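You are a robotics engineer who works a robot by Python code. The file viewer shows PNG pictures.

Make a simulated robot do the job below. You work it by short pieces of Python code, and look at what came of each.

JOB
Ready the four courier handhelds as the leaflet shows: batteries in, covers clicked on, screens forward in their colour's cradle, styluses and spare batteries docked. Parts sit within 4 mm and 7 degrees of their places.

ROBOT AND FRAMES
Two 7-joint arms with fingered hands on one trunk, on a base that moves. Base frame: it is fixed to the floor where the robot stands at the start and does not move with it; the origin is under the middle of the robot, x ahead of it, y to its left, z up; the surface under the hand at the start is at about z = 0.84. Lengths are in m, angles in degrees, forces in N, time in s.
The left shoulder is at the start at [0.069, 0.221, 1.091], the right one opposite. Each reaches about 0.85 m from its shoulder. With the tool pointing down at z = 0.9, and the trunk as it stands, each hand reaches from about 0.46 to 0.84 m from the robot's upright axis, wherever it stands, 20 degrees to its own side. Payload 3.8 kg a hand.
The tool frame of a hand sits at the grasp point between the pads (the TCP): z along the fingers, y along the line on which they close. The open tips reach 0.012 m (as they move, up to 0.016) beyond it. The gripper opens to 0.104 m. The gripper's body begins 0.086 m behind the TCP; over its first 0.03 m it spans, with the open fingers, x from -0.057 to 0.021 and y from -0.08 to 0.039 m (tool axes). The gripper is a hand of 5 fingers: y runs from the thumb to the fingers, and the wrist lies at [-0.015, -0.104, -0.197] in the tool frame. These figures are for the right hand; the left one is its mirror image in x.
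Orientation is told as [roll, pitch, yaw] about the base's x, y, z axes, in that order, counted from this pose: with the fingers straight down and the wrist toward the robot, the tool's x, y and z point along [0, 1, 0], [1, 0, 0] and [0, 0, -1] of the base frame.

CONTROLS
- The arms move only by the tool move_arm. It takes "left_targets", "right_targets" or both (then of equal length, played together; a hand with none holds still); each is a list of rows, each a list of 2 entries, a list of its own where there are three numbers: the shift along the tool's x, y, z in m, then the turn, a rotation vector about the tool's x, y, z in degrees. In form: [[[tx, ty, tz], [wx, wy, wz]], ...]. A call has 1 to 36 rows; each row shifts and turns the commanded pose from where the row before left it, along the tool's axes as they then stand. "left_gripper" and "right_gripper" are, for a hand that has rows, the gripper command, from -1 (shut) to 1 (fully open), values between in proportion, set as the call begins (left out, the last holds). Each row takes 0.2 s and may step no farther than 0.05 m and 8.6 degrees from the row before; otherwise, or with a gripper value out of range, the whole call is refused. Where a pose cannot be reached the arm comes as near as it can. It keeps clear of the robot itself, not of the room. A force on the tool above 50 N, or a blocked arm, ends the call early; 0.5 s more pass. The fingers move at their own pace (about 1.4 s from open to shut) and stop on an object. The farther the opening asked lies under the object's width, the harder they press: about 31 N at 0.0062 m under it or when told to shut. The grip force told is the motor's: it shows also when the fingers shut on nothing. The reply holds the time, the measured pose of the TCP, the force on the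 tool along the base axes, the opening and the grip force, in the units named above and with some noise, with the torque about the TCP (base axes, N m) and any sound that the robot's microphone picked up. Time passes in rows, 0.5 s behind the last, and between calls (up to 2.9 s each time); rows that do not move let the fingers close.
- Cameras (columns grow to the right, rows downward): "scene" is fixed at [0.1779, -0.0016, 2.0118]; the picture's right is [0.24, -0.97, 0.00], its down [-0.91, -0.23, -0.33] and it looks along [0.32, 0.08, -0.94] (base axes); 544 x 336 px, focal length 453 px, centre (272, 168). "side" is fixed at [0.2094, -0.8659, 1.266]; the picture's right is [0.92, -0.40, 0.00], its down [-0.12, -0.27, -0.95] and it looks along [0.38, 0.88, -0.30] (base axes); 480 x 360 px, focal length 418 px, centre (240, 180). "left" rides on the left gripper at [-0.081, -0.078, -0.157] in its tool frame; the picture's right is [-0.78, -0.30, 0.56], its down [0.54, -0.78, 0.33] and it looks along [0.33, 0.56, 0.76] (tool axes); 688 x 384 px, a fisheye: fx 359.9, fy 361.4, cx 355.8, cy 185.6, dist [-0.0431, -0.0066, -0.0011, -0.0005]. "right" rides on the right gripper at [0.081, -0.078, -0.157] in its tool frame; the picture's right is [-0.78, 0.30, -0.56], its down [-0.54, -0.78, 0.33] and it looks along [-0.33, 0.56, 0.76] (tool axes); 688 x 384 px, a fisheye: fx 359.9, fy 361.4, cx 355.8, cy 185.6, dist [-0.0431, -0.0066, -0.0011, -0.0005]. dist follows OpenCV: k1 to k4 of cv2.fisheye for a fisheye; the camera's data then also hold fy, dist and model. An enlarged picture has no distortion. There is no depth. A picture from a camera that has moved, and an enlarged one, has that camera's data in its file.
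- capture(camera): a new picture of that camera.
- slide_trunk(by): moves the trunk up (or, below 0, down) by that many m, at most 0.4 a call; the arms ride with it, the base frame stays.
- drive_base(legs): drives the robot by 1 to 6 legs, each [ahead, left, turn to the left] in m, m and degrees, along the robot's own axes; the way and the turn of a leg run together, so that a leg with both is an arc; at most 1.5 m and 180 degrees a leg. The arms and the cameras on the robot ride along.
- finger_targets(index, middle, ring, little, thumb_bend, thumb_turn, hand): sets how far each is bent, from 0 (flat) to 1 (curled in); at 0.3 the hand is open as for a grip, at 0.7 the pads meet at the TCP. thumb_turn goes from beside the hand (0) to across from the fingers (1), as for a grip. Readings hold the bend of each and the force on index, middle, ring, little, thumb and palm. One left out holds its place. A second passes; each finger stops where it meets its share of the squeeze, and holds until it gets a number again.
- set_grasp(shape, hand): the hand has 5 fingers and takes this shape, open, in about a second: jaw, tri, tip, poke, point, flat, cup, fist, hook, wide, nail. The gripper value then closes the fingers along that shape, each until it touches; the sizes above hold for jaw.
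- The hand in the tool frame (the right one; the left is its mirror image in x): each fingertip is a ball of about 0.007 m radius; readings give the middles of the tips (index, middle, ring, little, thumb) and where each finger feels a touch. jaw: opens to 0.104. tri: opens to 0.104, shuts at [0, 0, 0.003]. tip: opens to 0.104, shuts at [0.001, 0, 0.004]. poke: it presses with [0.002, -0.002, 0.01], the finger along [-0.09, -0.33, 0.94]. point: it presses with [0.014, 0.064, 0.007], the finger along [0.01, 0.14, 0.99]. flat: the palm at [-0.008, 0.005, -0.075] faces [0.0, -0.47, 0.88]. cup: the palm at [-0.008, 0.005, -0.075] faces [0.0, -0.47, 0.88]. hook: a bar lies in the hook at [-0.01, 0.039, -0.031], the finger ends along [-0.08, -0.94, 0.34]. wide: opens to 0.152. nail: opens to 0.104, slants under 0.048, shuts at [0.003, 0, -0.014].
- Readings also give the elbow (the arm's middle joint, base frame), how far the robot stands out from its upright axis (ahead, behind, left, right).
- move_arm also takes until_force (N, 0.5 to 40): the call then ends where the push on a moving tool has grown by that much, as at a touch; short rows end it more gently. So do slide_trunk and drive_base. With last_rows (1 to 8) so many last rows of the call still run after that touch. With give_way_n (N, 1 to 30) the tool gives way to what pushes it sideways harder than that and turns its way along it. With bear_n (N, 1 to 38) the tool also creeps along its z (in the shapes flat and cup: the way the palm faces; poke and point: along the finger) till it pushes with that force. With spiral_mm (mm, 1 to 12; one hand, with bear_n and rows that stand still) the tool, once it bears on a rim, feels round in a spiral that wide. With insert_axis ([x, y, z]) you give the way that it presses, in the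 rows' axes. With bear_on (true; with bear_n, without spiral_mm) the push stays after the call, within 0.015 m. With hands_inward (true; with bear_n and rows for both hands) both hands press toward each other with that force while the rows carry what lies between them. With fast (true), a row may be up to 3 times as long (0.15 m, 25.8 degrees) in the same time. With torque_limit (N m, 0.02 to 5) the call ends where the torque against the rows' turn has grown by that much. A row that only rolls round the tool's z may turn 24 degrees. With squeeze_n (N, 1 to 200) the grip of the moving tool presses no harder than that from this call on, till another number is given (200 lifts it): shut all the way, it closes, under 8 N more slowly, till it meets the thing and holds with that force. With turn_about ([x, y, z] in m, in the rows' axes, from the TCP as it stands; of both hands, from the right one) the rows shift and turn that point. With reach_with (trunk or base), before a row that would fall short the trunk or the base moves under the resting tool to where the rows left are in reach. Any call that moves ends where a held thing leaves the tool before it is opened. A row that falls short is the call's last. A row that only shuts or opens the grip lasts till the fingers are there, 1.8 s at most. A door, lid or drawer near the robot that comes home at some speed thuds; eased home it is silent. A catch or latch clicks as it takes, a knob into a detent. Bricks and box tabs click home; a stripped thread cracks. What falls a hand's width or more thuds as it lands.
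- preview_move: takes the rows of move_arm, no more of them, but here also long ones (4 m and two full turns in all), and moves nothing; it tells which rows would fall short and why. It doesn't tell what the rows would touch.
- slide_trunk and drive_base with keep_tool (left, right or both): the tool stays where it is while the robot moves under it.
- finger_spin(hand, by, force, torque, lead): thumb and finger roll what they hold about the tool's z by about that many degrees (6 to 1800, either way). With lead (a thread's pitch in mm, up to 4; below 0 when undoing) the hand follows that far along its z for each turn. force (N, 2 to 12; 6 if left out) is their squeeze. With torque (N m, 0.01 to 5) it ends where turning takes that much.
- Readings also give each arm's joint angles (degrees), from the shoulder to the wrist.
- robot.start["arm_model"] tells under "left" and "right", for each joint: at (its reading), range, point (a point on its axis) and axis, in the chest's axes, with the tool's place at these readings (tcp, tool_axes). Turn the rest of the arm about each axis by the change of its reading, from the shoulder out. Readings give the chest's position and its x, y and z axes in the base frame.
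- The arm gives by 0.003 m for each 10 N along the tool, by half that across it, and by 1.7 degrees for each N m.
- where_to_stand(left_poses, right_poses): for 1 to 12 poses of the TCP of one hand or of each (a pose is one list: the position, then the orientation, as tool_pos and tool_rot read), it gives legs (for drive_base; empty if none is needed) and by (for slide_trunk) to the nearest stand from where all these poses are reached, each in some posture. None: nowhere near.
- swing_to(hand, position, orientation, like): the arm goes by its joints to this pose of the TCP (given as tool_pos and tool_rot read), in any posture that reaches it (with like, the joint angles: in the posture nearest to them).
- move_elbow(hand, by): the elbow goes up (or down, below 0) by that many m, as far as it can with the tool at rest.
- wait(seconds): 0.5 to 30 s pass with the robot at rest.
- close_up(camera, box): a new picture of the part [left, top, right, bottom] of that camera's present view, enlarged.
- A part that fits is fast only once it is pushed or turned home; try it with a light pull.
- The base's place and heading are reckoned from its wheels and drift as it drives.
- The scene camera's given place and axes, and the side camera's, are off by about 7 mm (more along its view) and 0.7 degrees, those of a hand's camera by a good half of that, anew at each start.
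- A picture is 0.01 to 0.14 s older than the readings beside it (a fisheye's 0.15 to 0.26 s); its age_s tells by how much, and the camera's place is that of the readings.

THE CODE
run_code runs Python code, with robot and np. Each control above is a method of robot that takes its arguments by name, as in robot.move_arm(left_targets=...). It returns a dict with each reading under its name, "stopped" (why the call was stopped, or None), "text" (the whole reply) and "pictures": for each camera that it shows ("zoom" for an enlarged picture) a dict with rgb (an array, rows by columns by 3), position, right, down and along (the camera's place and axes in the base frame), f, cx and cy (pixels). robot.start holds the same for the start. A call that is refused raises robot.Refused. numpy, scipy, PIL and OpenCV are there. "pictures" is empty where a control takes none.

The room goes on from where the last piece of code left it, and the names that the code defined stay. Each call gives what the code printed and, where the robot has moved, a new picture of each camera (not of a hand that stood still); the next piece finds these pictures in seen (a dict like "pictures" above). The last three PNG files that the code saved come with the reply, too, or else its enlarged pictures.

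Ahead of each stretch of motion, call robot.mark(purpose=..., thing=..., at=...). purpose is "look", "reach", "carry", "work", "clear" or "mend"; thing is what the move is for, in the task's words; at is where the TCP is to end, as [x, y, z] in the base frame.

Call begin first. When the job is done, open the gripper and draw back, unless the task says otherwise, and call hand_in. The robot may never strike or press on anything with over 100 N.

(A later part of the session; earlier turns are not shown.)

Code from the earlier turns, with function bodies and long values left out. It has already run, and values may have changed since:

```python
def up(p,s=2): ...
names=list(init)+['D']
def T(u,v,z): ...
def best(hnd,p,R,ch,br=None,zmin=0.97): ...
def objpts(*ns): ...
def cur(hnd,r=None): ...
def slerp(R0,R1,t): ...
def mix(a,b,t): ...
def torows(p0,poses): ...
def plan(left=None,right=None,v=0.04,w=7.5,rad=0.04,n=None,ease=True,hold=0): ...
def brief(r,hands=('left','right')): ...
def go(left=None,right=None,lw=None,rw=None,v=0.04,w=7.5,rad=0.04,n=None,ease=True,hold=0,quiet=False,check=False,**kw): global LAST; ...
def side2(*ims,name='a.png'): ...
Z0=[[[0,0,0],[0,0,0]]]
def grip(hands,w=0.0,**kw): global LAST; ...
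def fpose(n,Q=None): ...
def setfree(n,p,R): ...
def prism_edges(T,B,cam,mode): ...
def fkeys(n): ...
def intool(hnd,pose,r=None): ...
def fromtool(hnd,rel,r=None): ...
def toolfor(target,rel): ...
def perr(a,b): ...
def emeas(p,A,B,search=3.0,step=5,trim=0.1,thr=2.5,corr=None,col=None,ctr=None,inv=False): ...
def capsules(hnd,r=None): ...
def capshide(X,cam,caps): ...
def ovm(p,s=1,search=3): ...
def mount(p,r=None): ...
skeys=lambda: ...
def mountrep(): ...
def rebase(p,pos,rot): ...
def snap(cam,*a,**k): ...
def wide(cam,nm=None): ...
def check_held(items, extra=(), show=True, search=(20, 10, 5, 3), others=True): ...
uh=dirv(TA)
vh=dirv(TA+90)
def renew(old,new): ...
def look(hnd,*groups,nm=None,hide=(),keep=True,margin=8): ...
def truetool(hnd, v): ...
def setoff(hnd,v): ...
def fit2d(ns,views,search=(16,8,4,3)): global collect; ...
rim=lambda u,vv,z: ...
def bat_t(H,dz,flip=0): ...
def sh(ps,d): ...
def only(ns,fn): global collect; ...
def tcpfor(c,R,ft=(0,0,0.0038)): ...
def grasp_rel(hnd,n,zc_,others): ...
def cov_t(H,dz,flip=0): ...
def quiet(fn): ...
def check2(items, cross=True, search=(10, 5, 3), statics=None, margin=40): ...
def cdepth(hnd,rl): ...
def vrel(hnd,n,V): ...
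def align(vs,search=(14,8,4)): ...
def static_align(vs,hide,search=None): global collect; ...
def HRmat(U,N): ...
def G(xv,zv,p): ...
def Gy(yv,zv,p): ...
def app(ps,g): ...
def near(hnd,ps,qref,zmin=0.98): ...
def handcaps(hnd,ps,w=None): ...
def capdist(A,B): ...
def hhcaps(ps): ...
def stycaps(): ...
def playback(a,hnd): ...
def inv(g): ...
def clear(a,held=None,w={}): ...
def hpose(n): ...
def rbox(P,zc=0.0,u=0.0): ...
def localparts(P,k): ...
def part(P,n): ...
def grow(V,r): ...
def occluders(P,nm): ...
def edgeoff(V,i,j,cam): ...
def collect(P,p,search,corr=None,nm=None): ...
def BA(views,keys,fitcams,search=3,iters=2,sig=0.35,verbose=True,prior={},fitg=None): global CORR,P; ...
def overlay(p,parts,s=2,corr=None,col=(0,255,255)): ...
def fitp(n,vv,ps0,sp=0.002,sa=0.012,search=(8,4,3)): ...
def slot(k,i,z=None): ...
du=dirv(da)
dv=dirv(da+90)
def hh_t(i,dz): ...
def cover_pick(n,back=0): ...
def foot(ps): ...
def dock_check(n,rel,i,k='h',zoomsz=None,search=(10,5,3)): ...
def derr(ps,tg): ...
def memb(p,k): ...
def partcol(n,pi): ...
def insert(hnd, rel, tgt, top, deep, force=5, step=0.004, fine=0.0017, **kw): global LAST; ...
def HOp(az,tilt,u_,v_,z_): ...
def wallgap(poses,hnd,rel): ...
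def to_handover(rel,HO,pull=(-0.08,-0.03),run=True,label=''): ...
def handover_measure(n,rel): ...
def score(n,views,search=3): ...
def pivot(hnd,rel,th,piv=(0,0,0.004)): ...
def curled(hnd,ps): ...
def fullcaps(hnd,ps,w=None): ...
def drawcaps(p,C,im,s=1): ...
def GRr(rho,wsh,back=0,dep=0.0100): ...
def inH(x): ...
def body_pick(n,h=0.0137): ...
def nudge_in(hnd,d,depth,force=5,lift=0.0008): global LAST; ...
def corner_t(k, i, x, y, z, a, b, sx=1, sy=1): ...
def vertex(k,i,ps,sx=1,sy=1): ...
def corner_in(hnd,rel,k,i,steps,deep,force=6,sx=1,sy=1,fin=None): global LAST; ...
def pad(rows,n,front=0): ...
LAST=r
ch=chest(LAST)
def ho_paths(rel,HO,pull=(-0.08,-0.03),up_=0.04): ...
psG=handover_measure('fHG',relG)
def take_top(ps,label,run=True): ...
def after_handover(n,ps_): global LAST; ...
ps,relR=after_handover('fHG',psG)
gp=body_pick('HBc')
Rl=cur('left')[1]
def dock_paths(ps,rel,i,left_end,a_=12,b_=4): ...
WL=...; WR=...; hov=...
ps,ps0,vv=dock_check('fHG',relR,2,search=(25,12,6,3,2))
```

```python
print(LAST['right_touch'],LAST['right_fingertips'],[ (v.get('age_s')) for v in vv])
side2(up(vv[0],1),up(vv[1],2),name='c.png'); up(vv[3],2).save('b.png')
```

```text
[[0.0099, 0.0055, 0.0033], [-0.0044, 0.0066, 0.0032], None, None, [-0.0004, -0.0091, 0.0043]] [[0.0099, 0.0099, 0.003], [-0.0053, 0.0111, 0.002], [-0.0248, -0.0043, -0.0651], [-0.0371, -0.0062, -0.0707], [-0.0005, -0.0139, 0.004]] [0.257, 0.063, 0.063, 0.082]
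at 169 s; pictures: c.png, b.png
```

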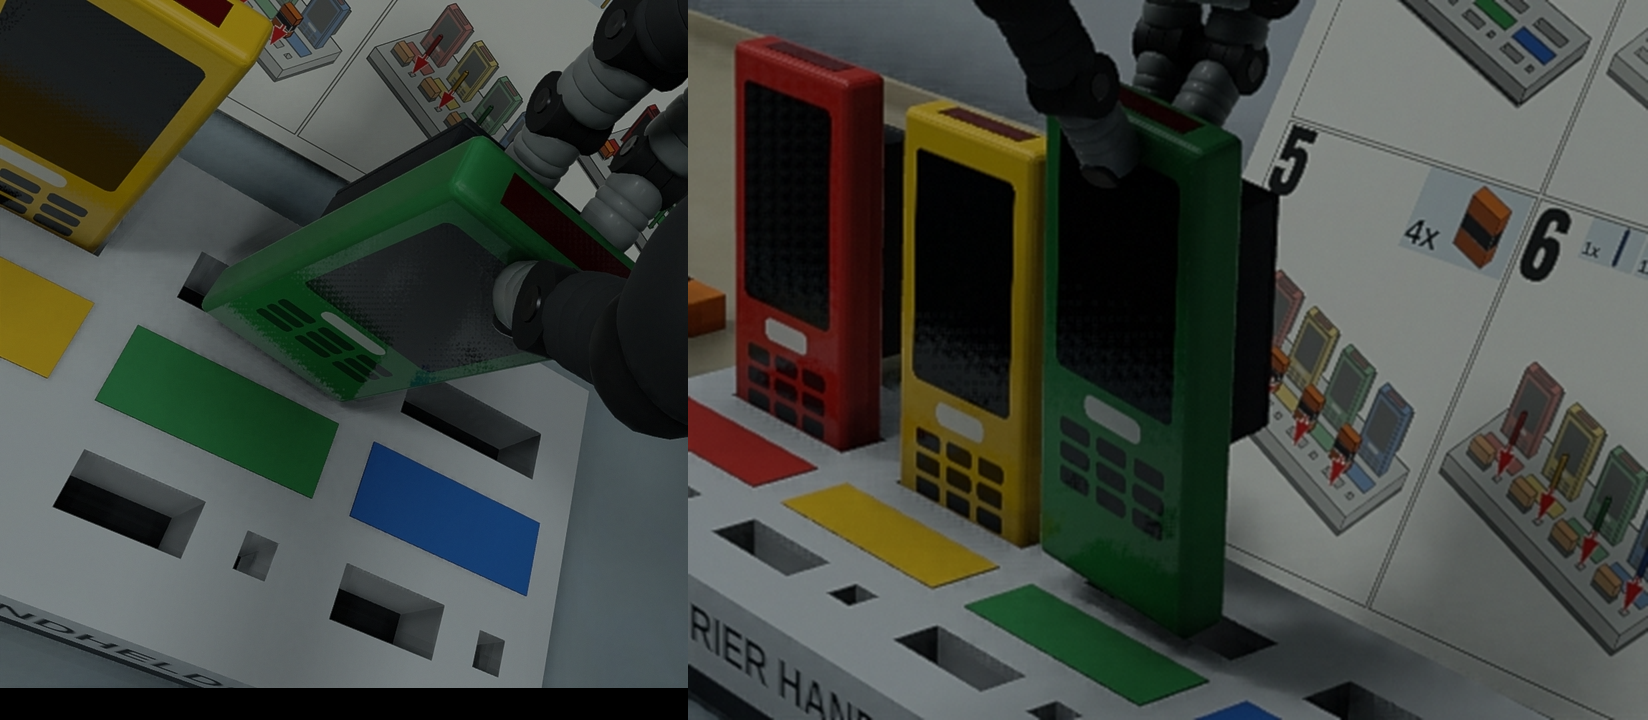

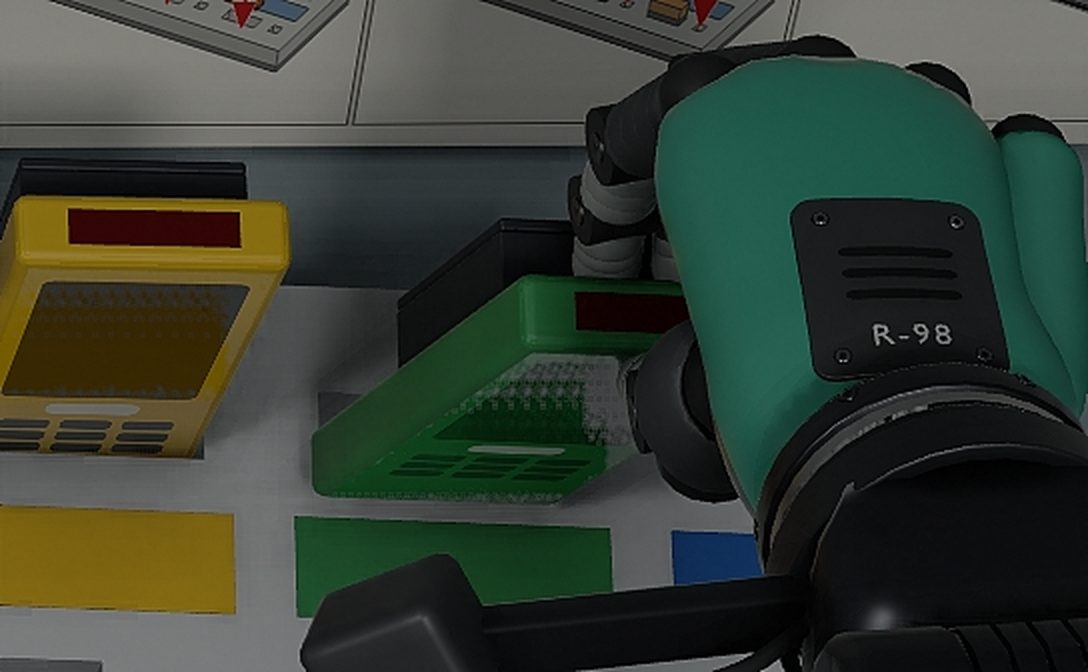

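```python
r=robot.wait(seconds=0.8); LAST=r; brief(r,['right']); print(LAST['right_touch'],LAST['right_fingertips'])
ps,ps0,vv=dock_check('fHG',relR,2,search=(25,12,6,3,2))
vertex('h',2,ps0); vertex('h',2,ps)
```

```text
t 169.6 stopped: None
  right [0.6109, -0.1862, 1.0277] [-0.5, -12.5, 12.0] F [0.6, -0.2, -2.2] T [-0.02, 0.02, 0.01] w 0.0064 g 27.6 ff [11.4, 15.1, 0.0, 0.0, 26.7, 0.0] q [93, 112, -66, 116, 95, -53, 6]
[[0.0099, 0.0066, 0.0024], [-0.0046, 0.0072, 0.0026], None, None, [0.0003, -0.0092, 0.0036]] [[0.0099, 0.0099, 0.003], [-0.0053, 0.0111, 0.002], [-0.0248, -0.0043, -0.0651], [-0.0371, -0.0062, -0.0707], [-0.0005, -0.0139, 0.004]]
right offset mm [ 1.7 -0.5 -1.3] deg [ 0.1  -0.01  0.02]
it 4 n 333 median px 0.273 inl 0.85
vertex x,y,z [3.51 1.99 7.47] a,b,yaw [12.31  3.78  0.04]
vertex x,y,z [-8.4   8.03  4.23] a,b,yaw [6.85 6.45 4.46]
at 170 s; pictures: scene, side, a.png, b.png
```

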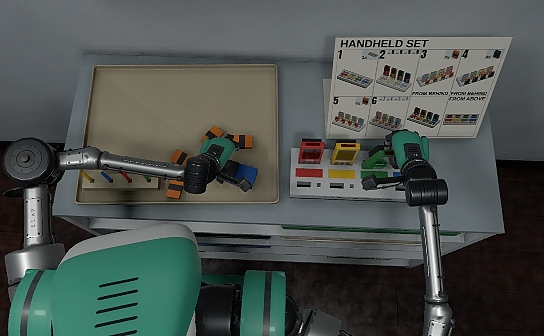

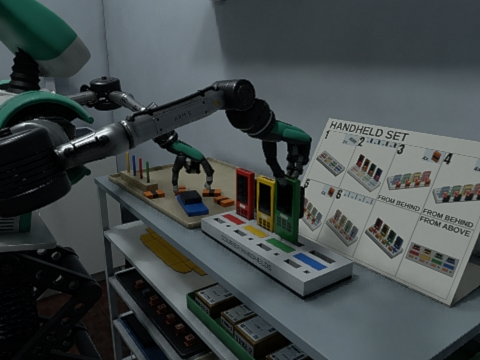

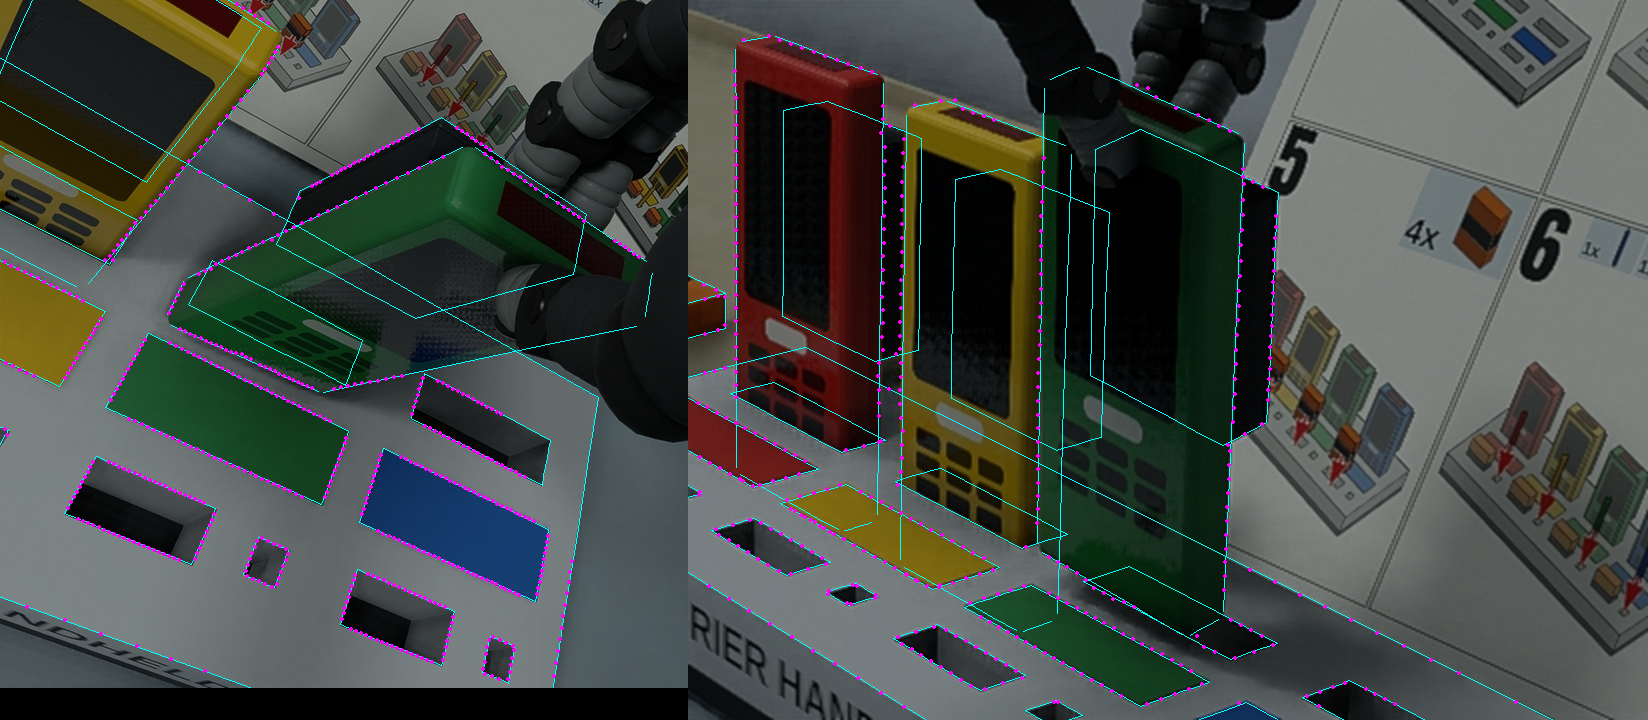

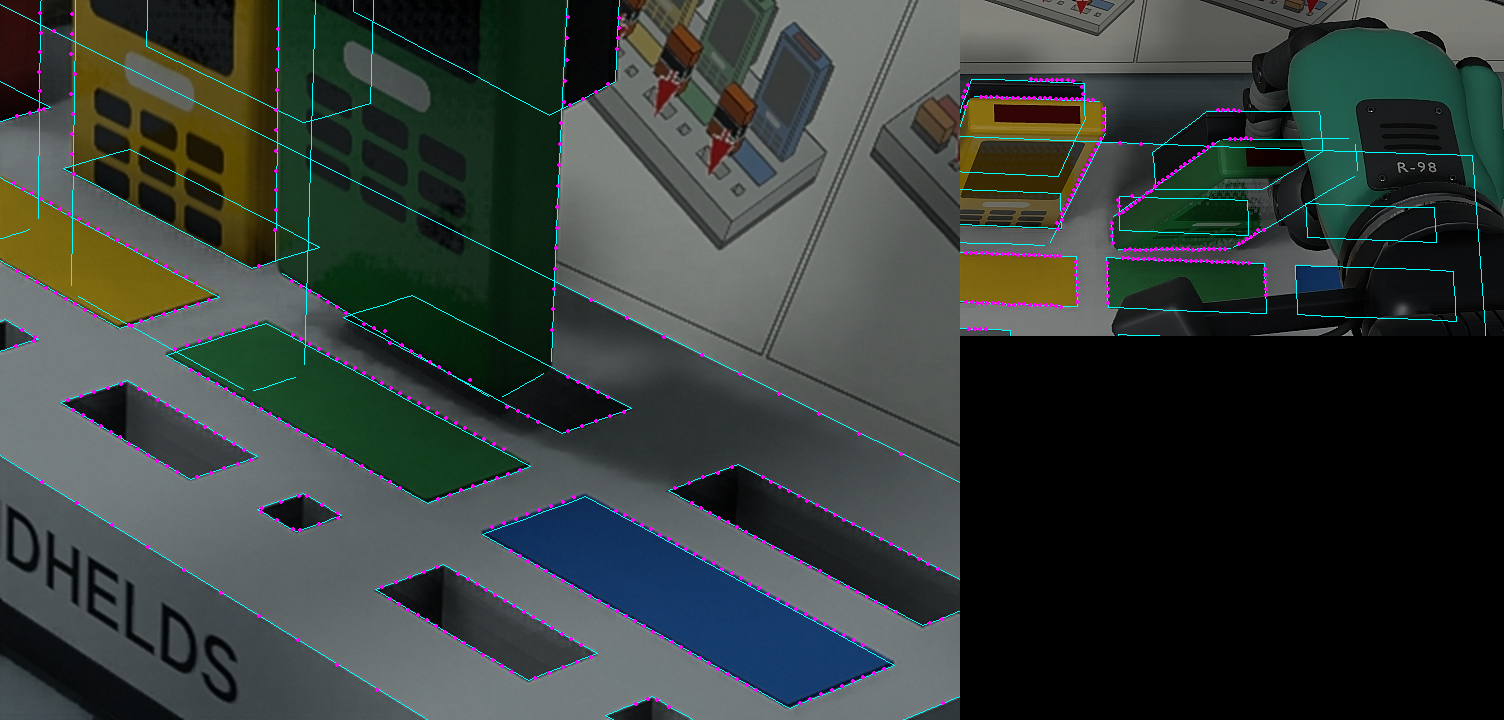

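```python
rl=intool('right',ps)
t=toolfor(corner_t('h',2,4,4,2.5,11,4.5),rl)
r=go(None,[t],v=0.008,w=2.5,hold=4); print(LAST['right_touch'])
ps,ps0,vv=dock_check('fHG',rl,2,search=(25,12,6,3,2))
vertex('h',2,fromtool('right',rl)); vertex('h',2,ps)
```

```text
t 171.7 stopped: None
  right [0.6138, -0.1849, 1.0256] [-1.7, -16.5, 8.1] F [-0.9, 0.4, -1.8] T [-0.03, 0.02, -0.01] w 0.0065 g 28.0 ff [17.4, 12.9, 0.0, 0.1, 30.9, 0.0] q [92, 115, -67, 121, 87, -48, 15]
  >> right joints allow a turn about the tool's z of: [90.0, -120.0]
[[0.0157, 0.0046, 0.0028], [-0.0128, 0.0056, 0.0031], None, None, [0.0025, -0.0111, 0.0037]]
right offset mm [ 1.7  1.4 -1.7] deg [ 0.08 -0.06  0.05]
it 4 n 308 median px 0.321 inl 0.73
vertex x,y,z [3.41 4.52 3.49] a,b,yaw [10.99  4.79  0.57]
vertex x,y,z [ 7.21 11.27  2.54] a,b,yaw [12.94  5.92 -0.41]
at 172 s; pictures: scene, right, side, a.png, b.png
```

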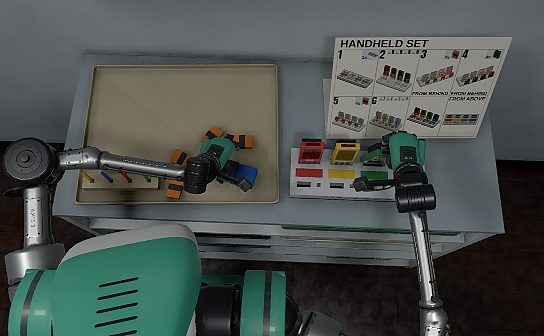

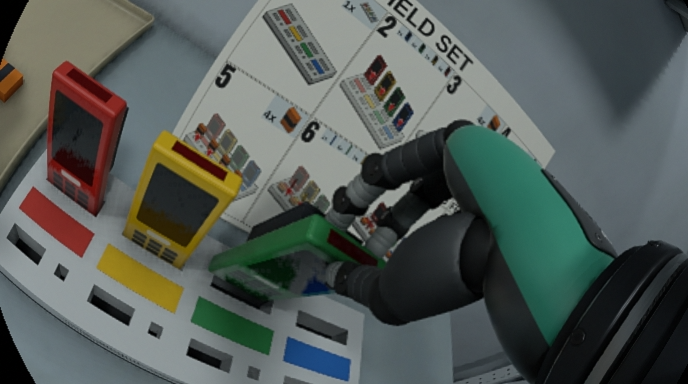

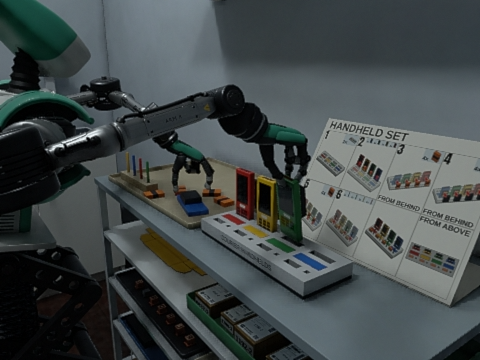

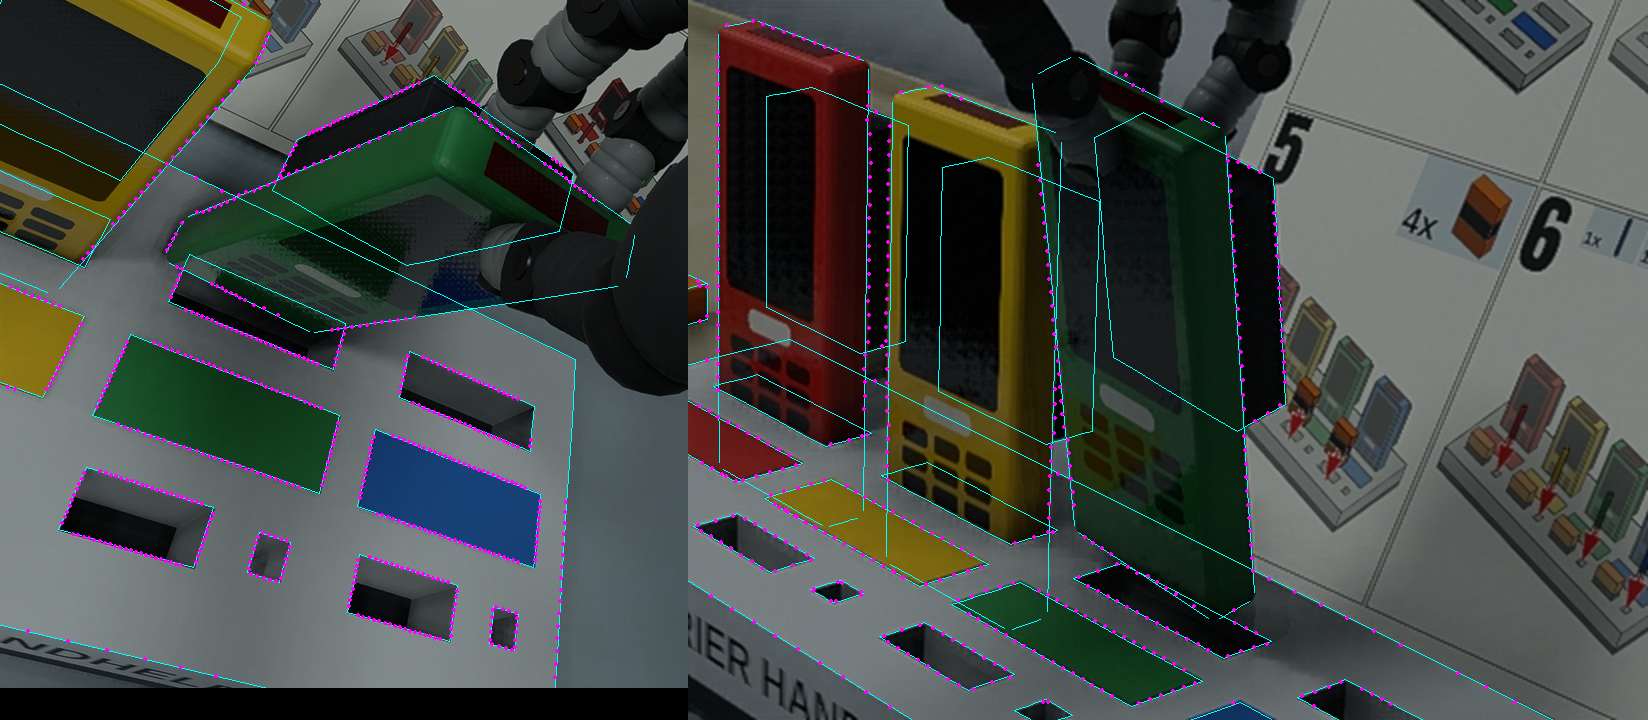

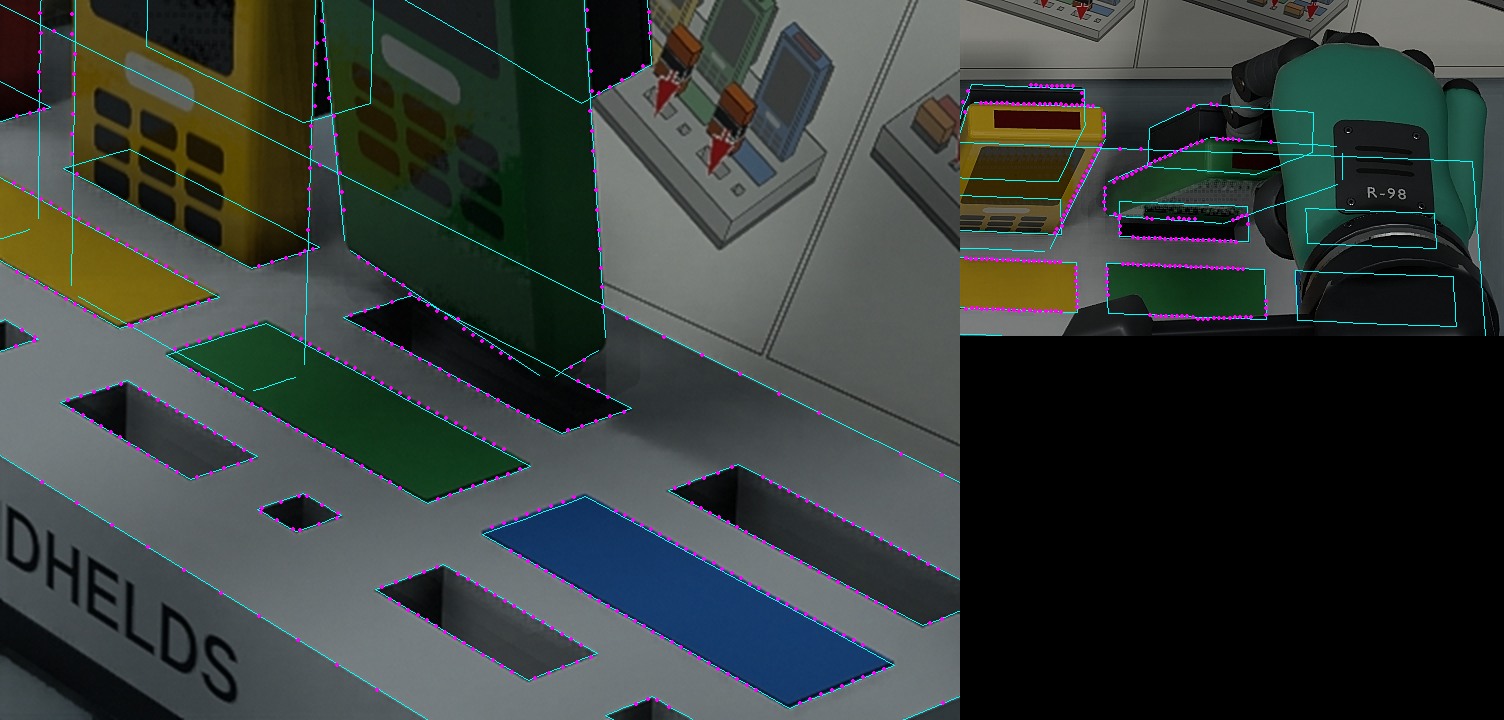

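```python
def steps_for(a,b,first=()):
    S=list(first)+[(3.5,4.5,-0.6,1),(3,4,-1.6,1),(0.8,1.2,-1.8,1),(-1.5,-1.6,-2.0,1),(-1.7,-1.9,-3.2,0.98),(-1.3,-1.6,-4.7,0.89),(-0.8,-1.2,-6.2,0.75),(-0.3,-0.6,-7.6,0.59),(0.2,0,-9.2,0.43),(0.6,0.6,-11,0.28),(0.6,0.8,-13,0.14),(0.6,0.8,-15,0)]
    return [(x,y,z,a*f,b*f) for x,y,z,f in S]
rl=intool('right',ps)
robot.mark(purpose='carry',thing='green handheld into the green cradle',at=toolfor(hh_t(2,-0.028),rl)[0].tolist())
r=corner_in('right',rl,'h',2,steps_for(12.7,5.6,[(5.5,8,1.4,1)]),-35,force=7); print(LAST['right_touch'])
```

```text
t 174.0 stopped: stopped in row 9 (right hand): the force on the tool changed by as much as was asked; the commanded pose now lies on the row's line, as far along as the tool got
  right [0.6109, -0.193, 1.0214] [-3.2, -15.7, 9.5] F [-0.8, 0.3, 1.7] T [0.01, -0.01, 0.0] w 0.0064 g 28.3 ff [12.0, 14.7, 0.0, 0.0, 26.4, 0.0] q [91, 116, -67, 120, 88, -48, 11]
  >> right joints allow a turn about the tool's z of: [90.0, -120.0] / stopped in row 9 (right hand): the force on the tool changed by as much as was asked; the commanded pose now lies on the row's line, as far along as the tool got
vertex x,y,z [ 0.83  0.81 -1.7 ] a,b,yaw [12.02  4.63  0.68]
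[[0.0077, 0.0056, 0.0032], [-0.0066, 0.0089, 0.0037], None, None, [-0.0019, -0.0084, 0.0025]]
at 174 s; pictures: scene, right, side
```

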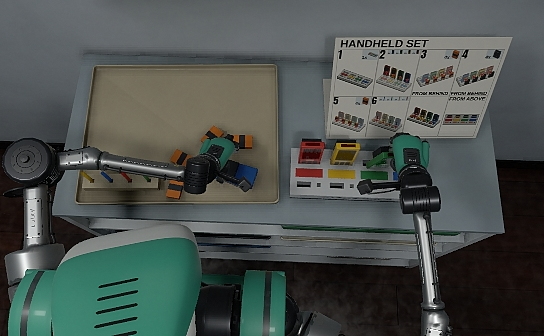

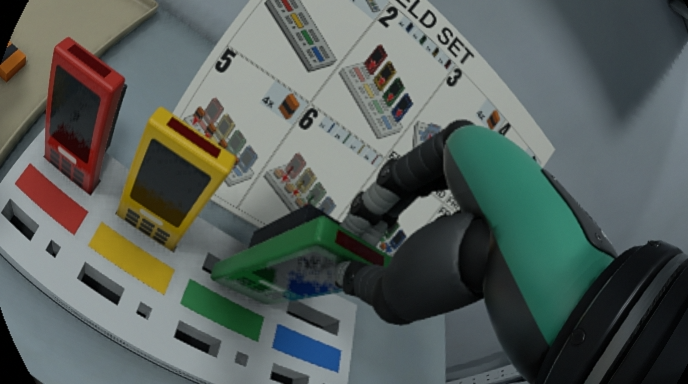

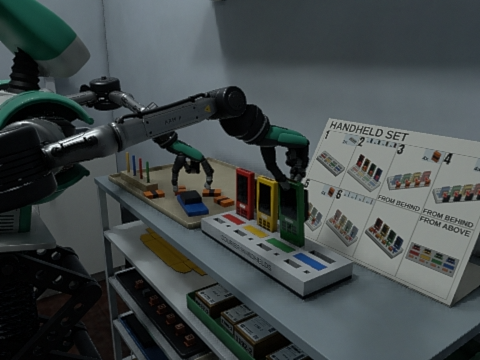

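```python
print(LAST['right_fingertips'],LAST['right_bend'])
ps,ps0,vv=dock_check('fHG',rl,2,search=(30,15,8,4,2))
vertex('h',2,ps)
side2(up(vv[0],1),up(vv[1],2),name='c.png')
```

```text
[[0.0086, 0.0092, 0.0041], [-0.0057, 0.0129, 0.0046], [-0.0248, -0.0043, -0.0651], [-0.0371, -0.0062, -0.0707], [-0.0031, -0.012, 0.0033]] [0.68, 0.64, 1.0, 1.0, 0.66, 1.0]
right offset mm [ 1.6 -1.2 -0.7] deg [ 0.14  0.09 -0.07]
it 4 n 276 median px 0.275 inl 0.74
vertex x,y,z [-2.38 -5.85  0.99] a,b,yaw [9.71 4.21 4.73]
at 174 s; pictures: a.png, b.png, c.png
```

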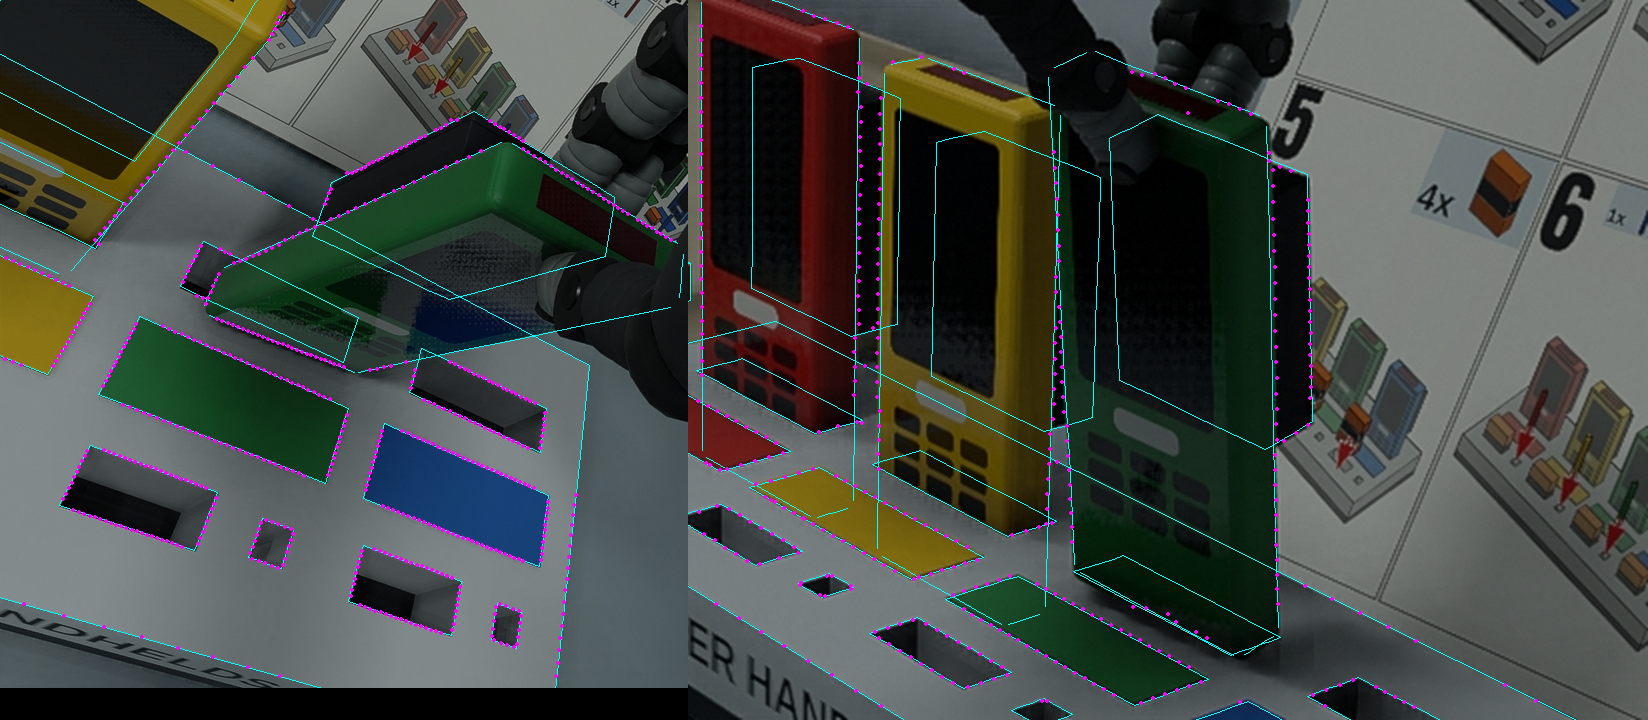

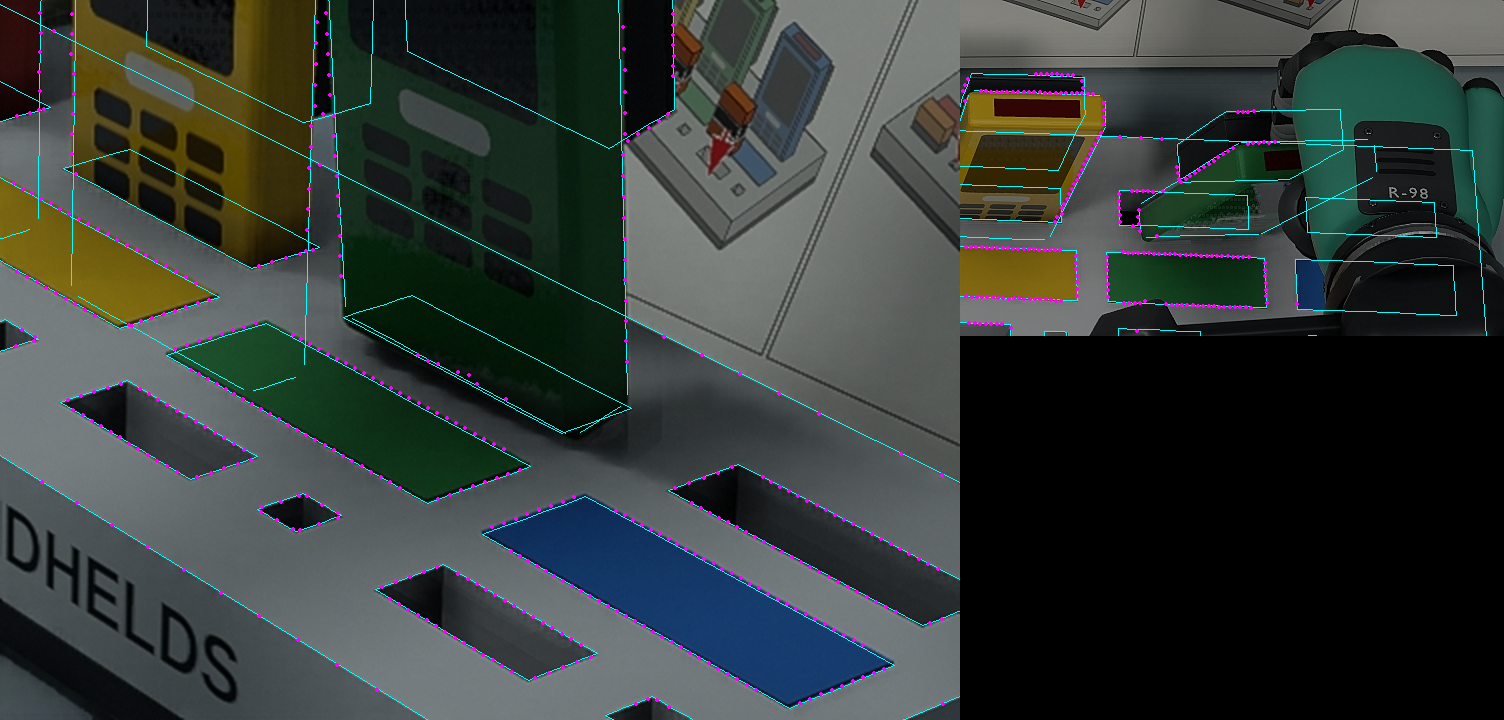

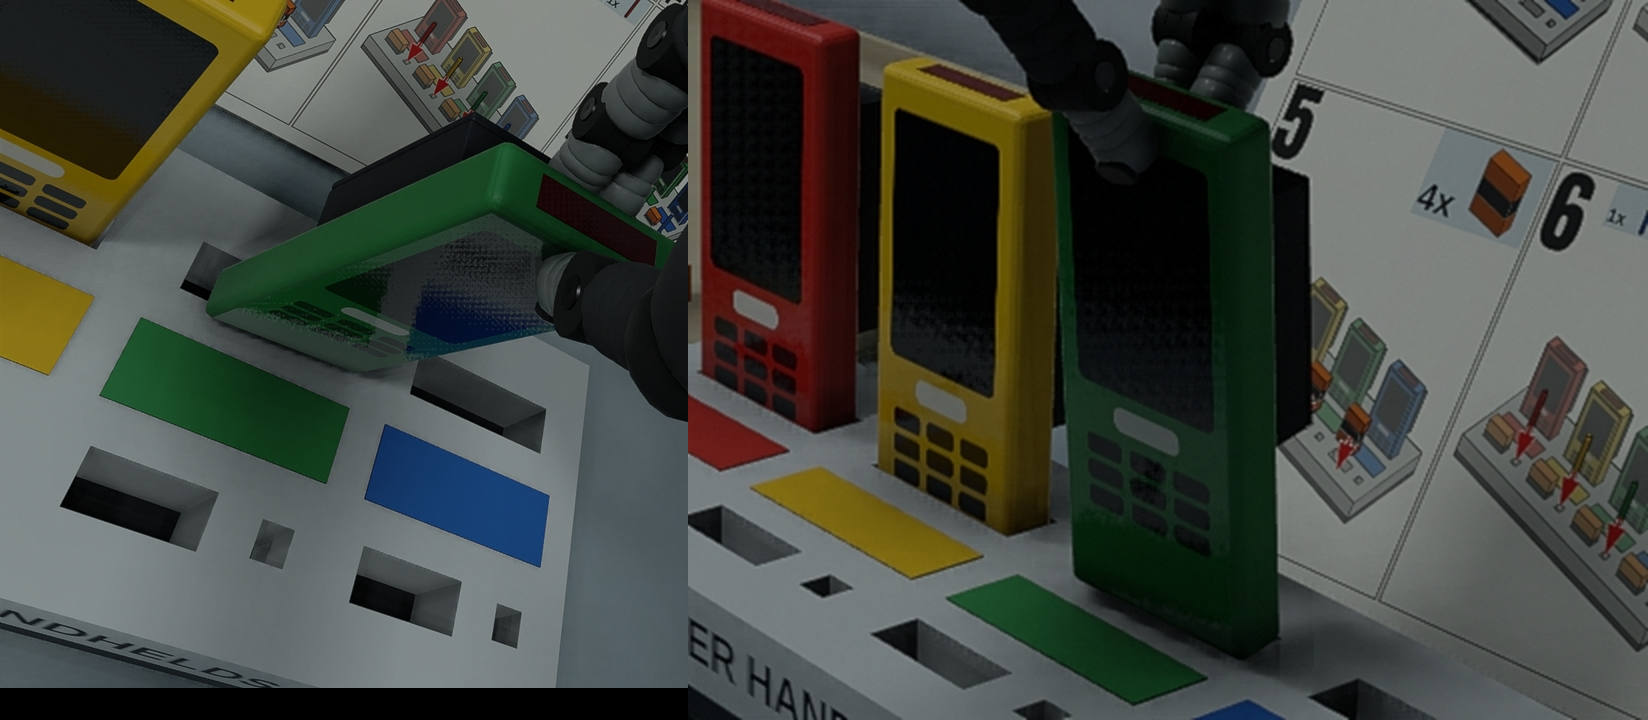

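```python
rl=intool('right',ps)
t=toolfor(corner_t('h',2,4,4,3.5,10,4),rl)
robot.mark(purpose='mend',thing='green handheld, off the cradle rim',at=t[0].tolist())
a=cur('right')
r=robot.move_arm(right_targets=Z0+torows(a,[sh(a,[0,0,0.004]),sh(mix(a,t,0.35),[0,0,0.0035]),sh(mix(a,t,0.75),[0,0,0.0015]),t])+Z0*4,right_gripper=-1,squeeze_n=19); LAST=r; brief(r,['right']); print(LAST['right_touch'],LAST['right_fingertips'])
ps,ps0,vv=dock_check('fHG',rl,2,search=(30,15,8,4,2))
vertex('h',2,fromtool('right',rl)); vertex('h',2,ps)
```

```text
t 175.8 stopped: None
  right [0.6163, -0.1822, 1.0236] [-2.9, -15.6, 5.1] F [0.1, 0.1, -2.7] T [0.0, 0.05, 0.01] w 0.0083 g 18.6 ff [11.1, 7.9, 0.0, 0.1, 19.5, 0.1] q [90, 114, -65, 122, 81, -50, 22]
  >> right joints allow a turn about the tool's z of: [80.0, -120.0]
[[0.0083, 0.0076, 0.0029], [-0.0072, 0.0079, 0.0033], None, None, [0.0003, -0.0086, 0.0024]] [[0.0075, 0.0103, 0.0041], [-0.0078, 0.0122, 0.0045], [-0.0248, -0.0043, -0.0651], [-0.0371, -0.0062, -0.0707], [-0.0005, -0.0133, 0.0032]]
right offset mm [ 2.6 -0.5 -1.4] deg [ 0.08 -0.11  0.07]
it 4 n 322 median px 0.355 inl 0.79
vertex x,y,z [3.33 3.09 3.07] a,b,yaw [9.79 4.14 0.4 ]
vertex x,y,z [1.92 1.56 1.04] a,b,yaw [ 9.22  3.03 -4.36]
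at 176 s; pictures: scene, right, side, a.png, b.png
```

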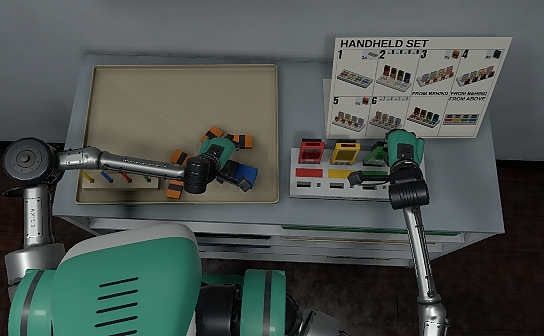

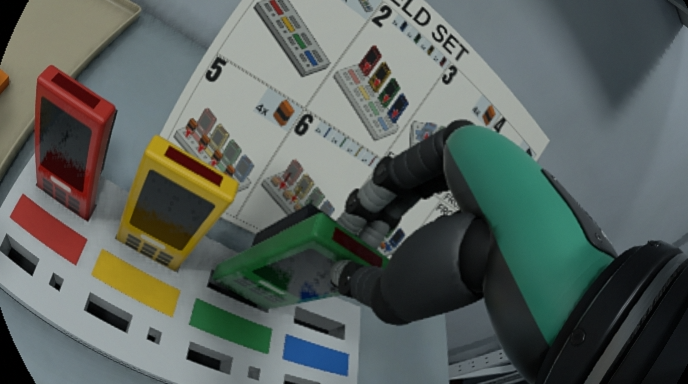

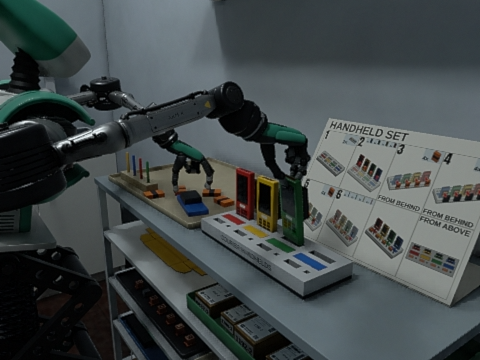

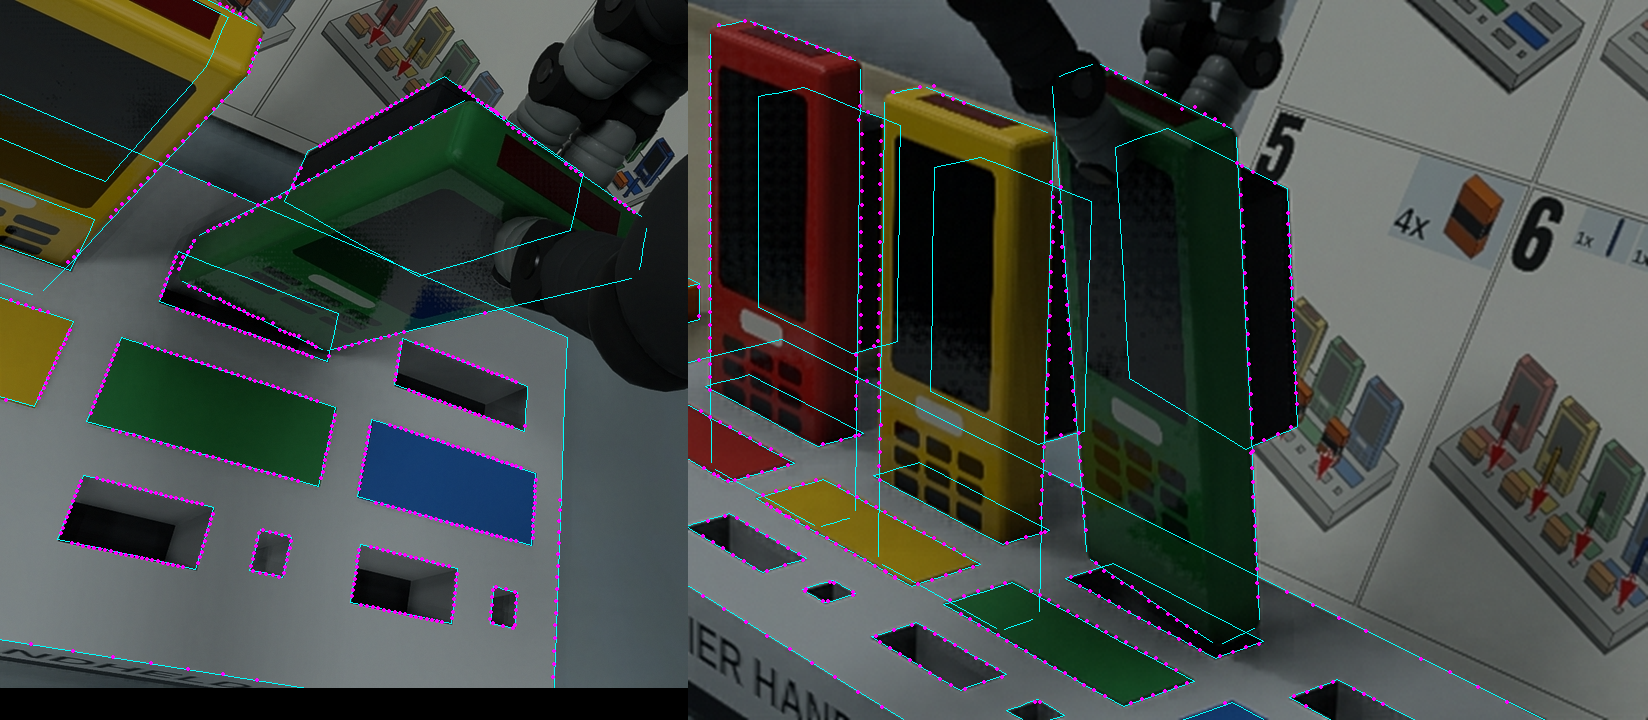

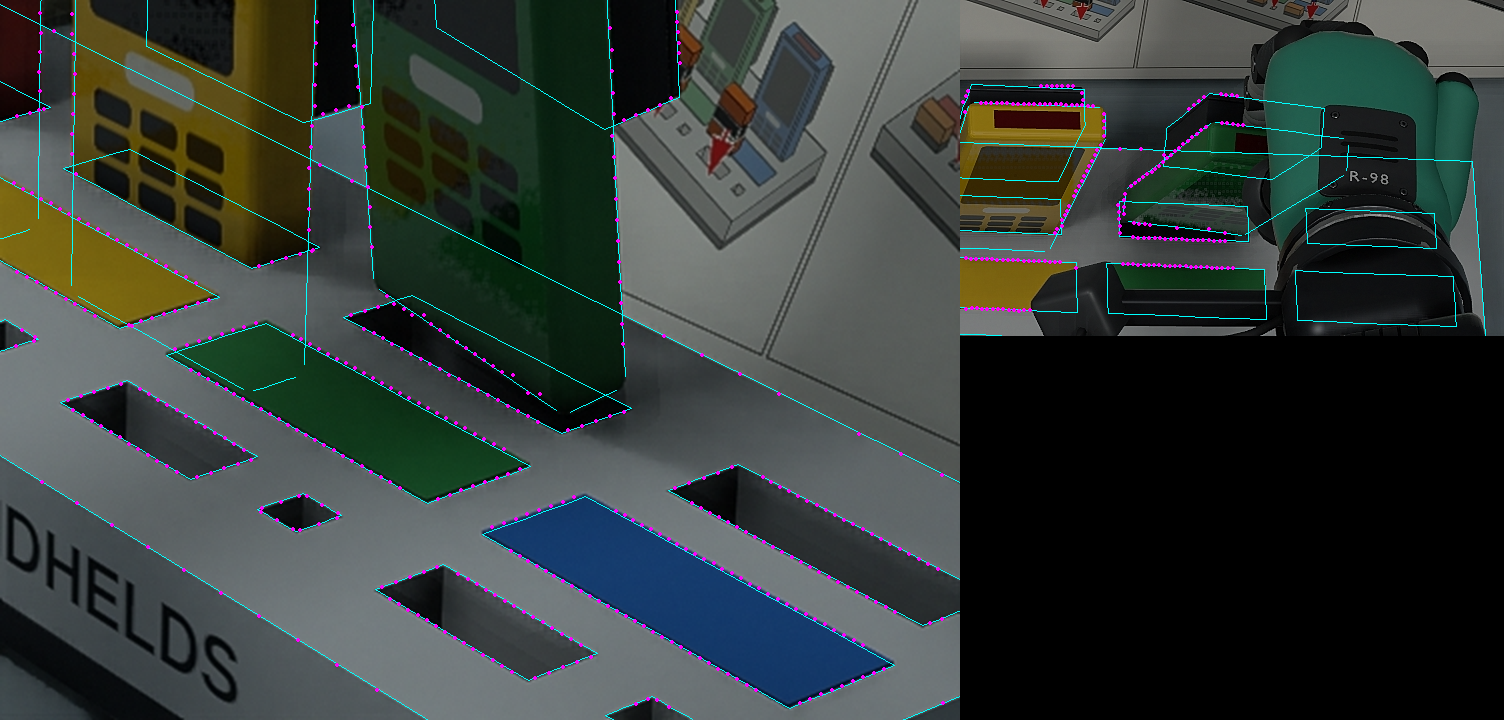

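```python
rl=intool('right',ps)
t=toolfor(corner_t('h',2,3,3.2,0.3,10,3.6),rl)
r=go(None,[t],v=0.008,w=2.5,hold=3); print(LAST['right_touch'],LAST['right_fingertips'])
ps,ps0,vv=dock_check('fHG',rl,2,search=(20,10,5,3,2))
vertex('h',2,fromtool('right',rl)); vertex('h',2,ps)
```

```text
t 177.2 stopped: None
  right [0.6147, -0.1829, 1.0228] [-2.8, -16.3, 9.7] F [-0.5, 0.3, -2.6] T [-0.02, 0.05, 0.0] w 0.0084 g 19.2 ff [11.1, 7.5, 0.0, 0.0, 19.1, 0.1] q [90, 115, -67, 121, 87, -47, 14]
  >> right joints allow a turn about the tool's z of: [90.0, -120.0]
[[0.008, 0.0072, 0.0032], [-0.0089, 0.0081, 0.0027], None, None, [-0.0001, -0.0098, 0.003]] [[0.0075, 0.0103, 0.0041], [-0.0078, 0.0122, 0.0045], [-0.0248, -0.0043, -0.0651], [-0.0371, -0.0062, -0.0707], [-0.0005, -0.0133, 0.0032]]
right offset mm [ 0.6 -0.4 -1.3] deg [ 0.05  0.03 -0.04]
it 4 n 342 median px 0.330 inl 0.80
vertex x,y,z [3.68 2.65 0.43] a,b,yaw [9.79 3.47 0.27]
vertex x,y,z [1.   2.6  0.59] a,b,yaw [9.62 3.33 0.09]
at 177 s; pictures: scene, right, side, a.png, b.png
```

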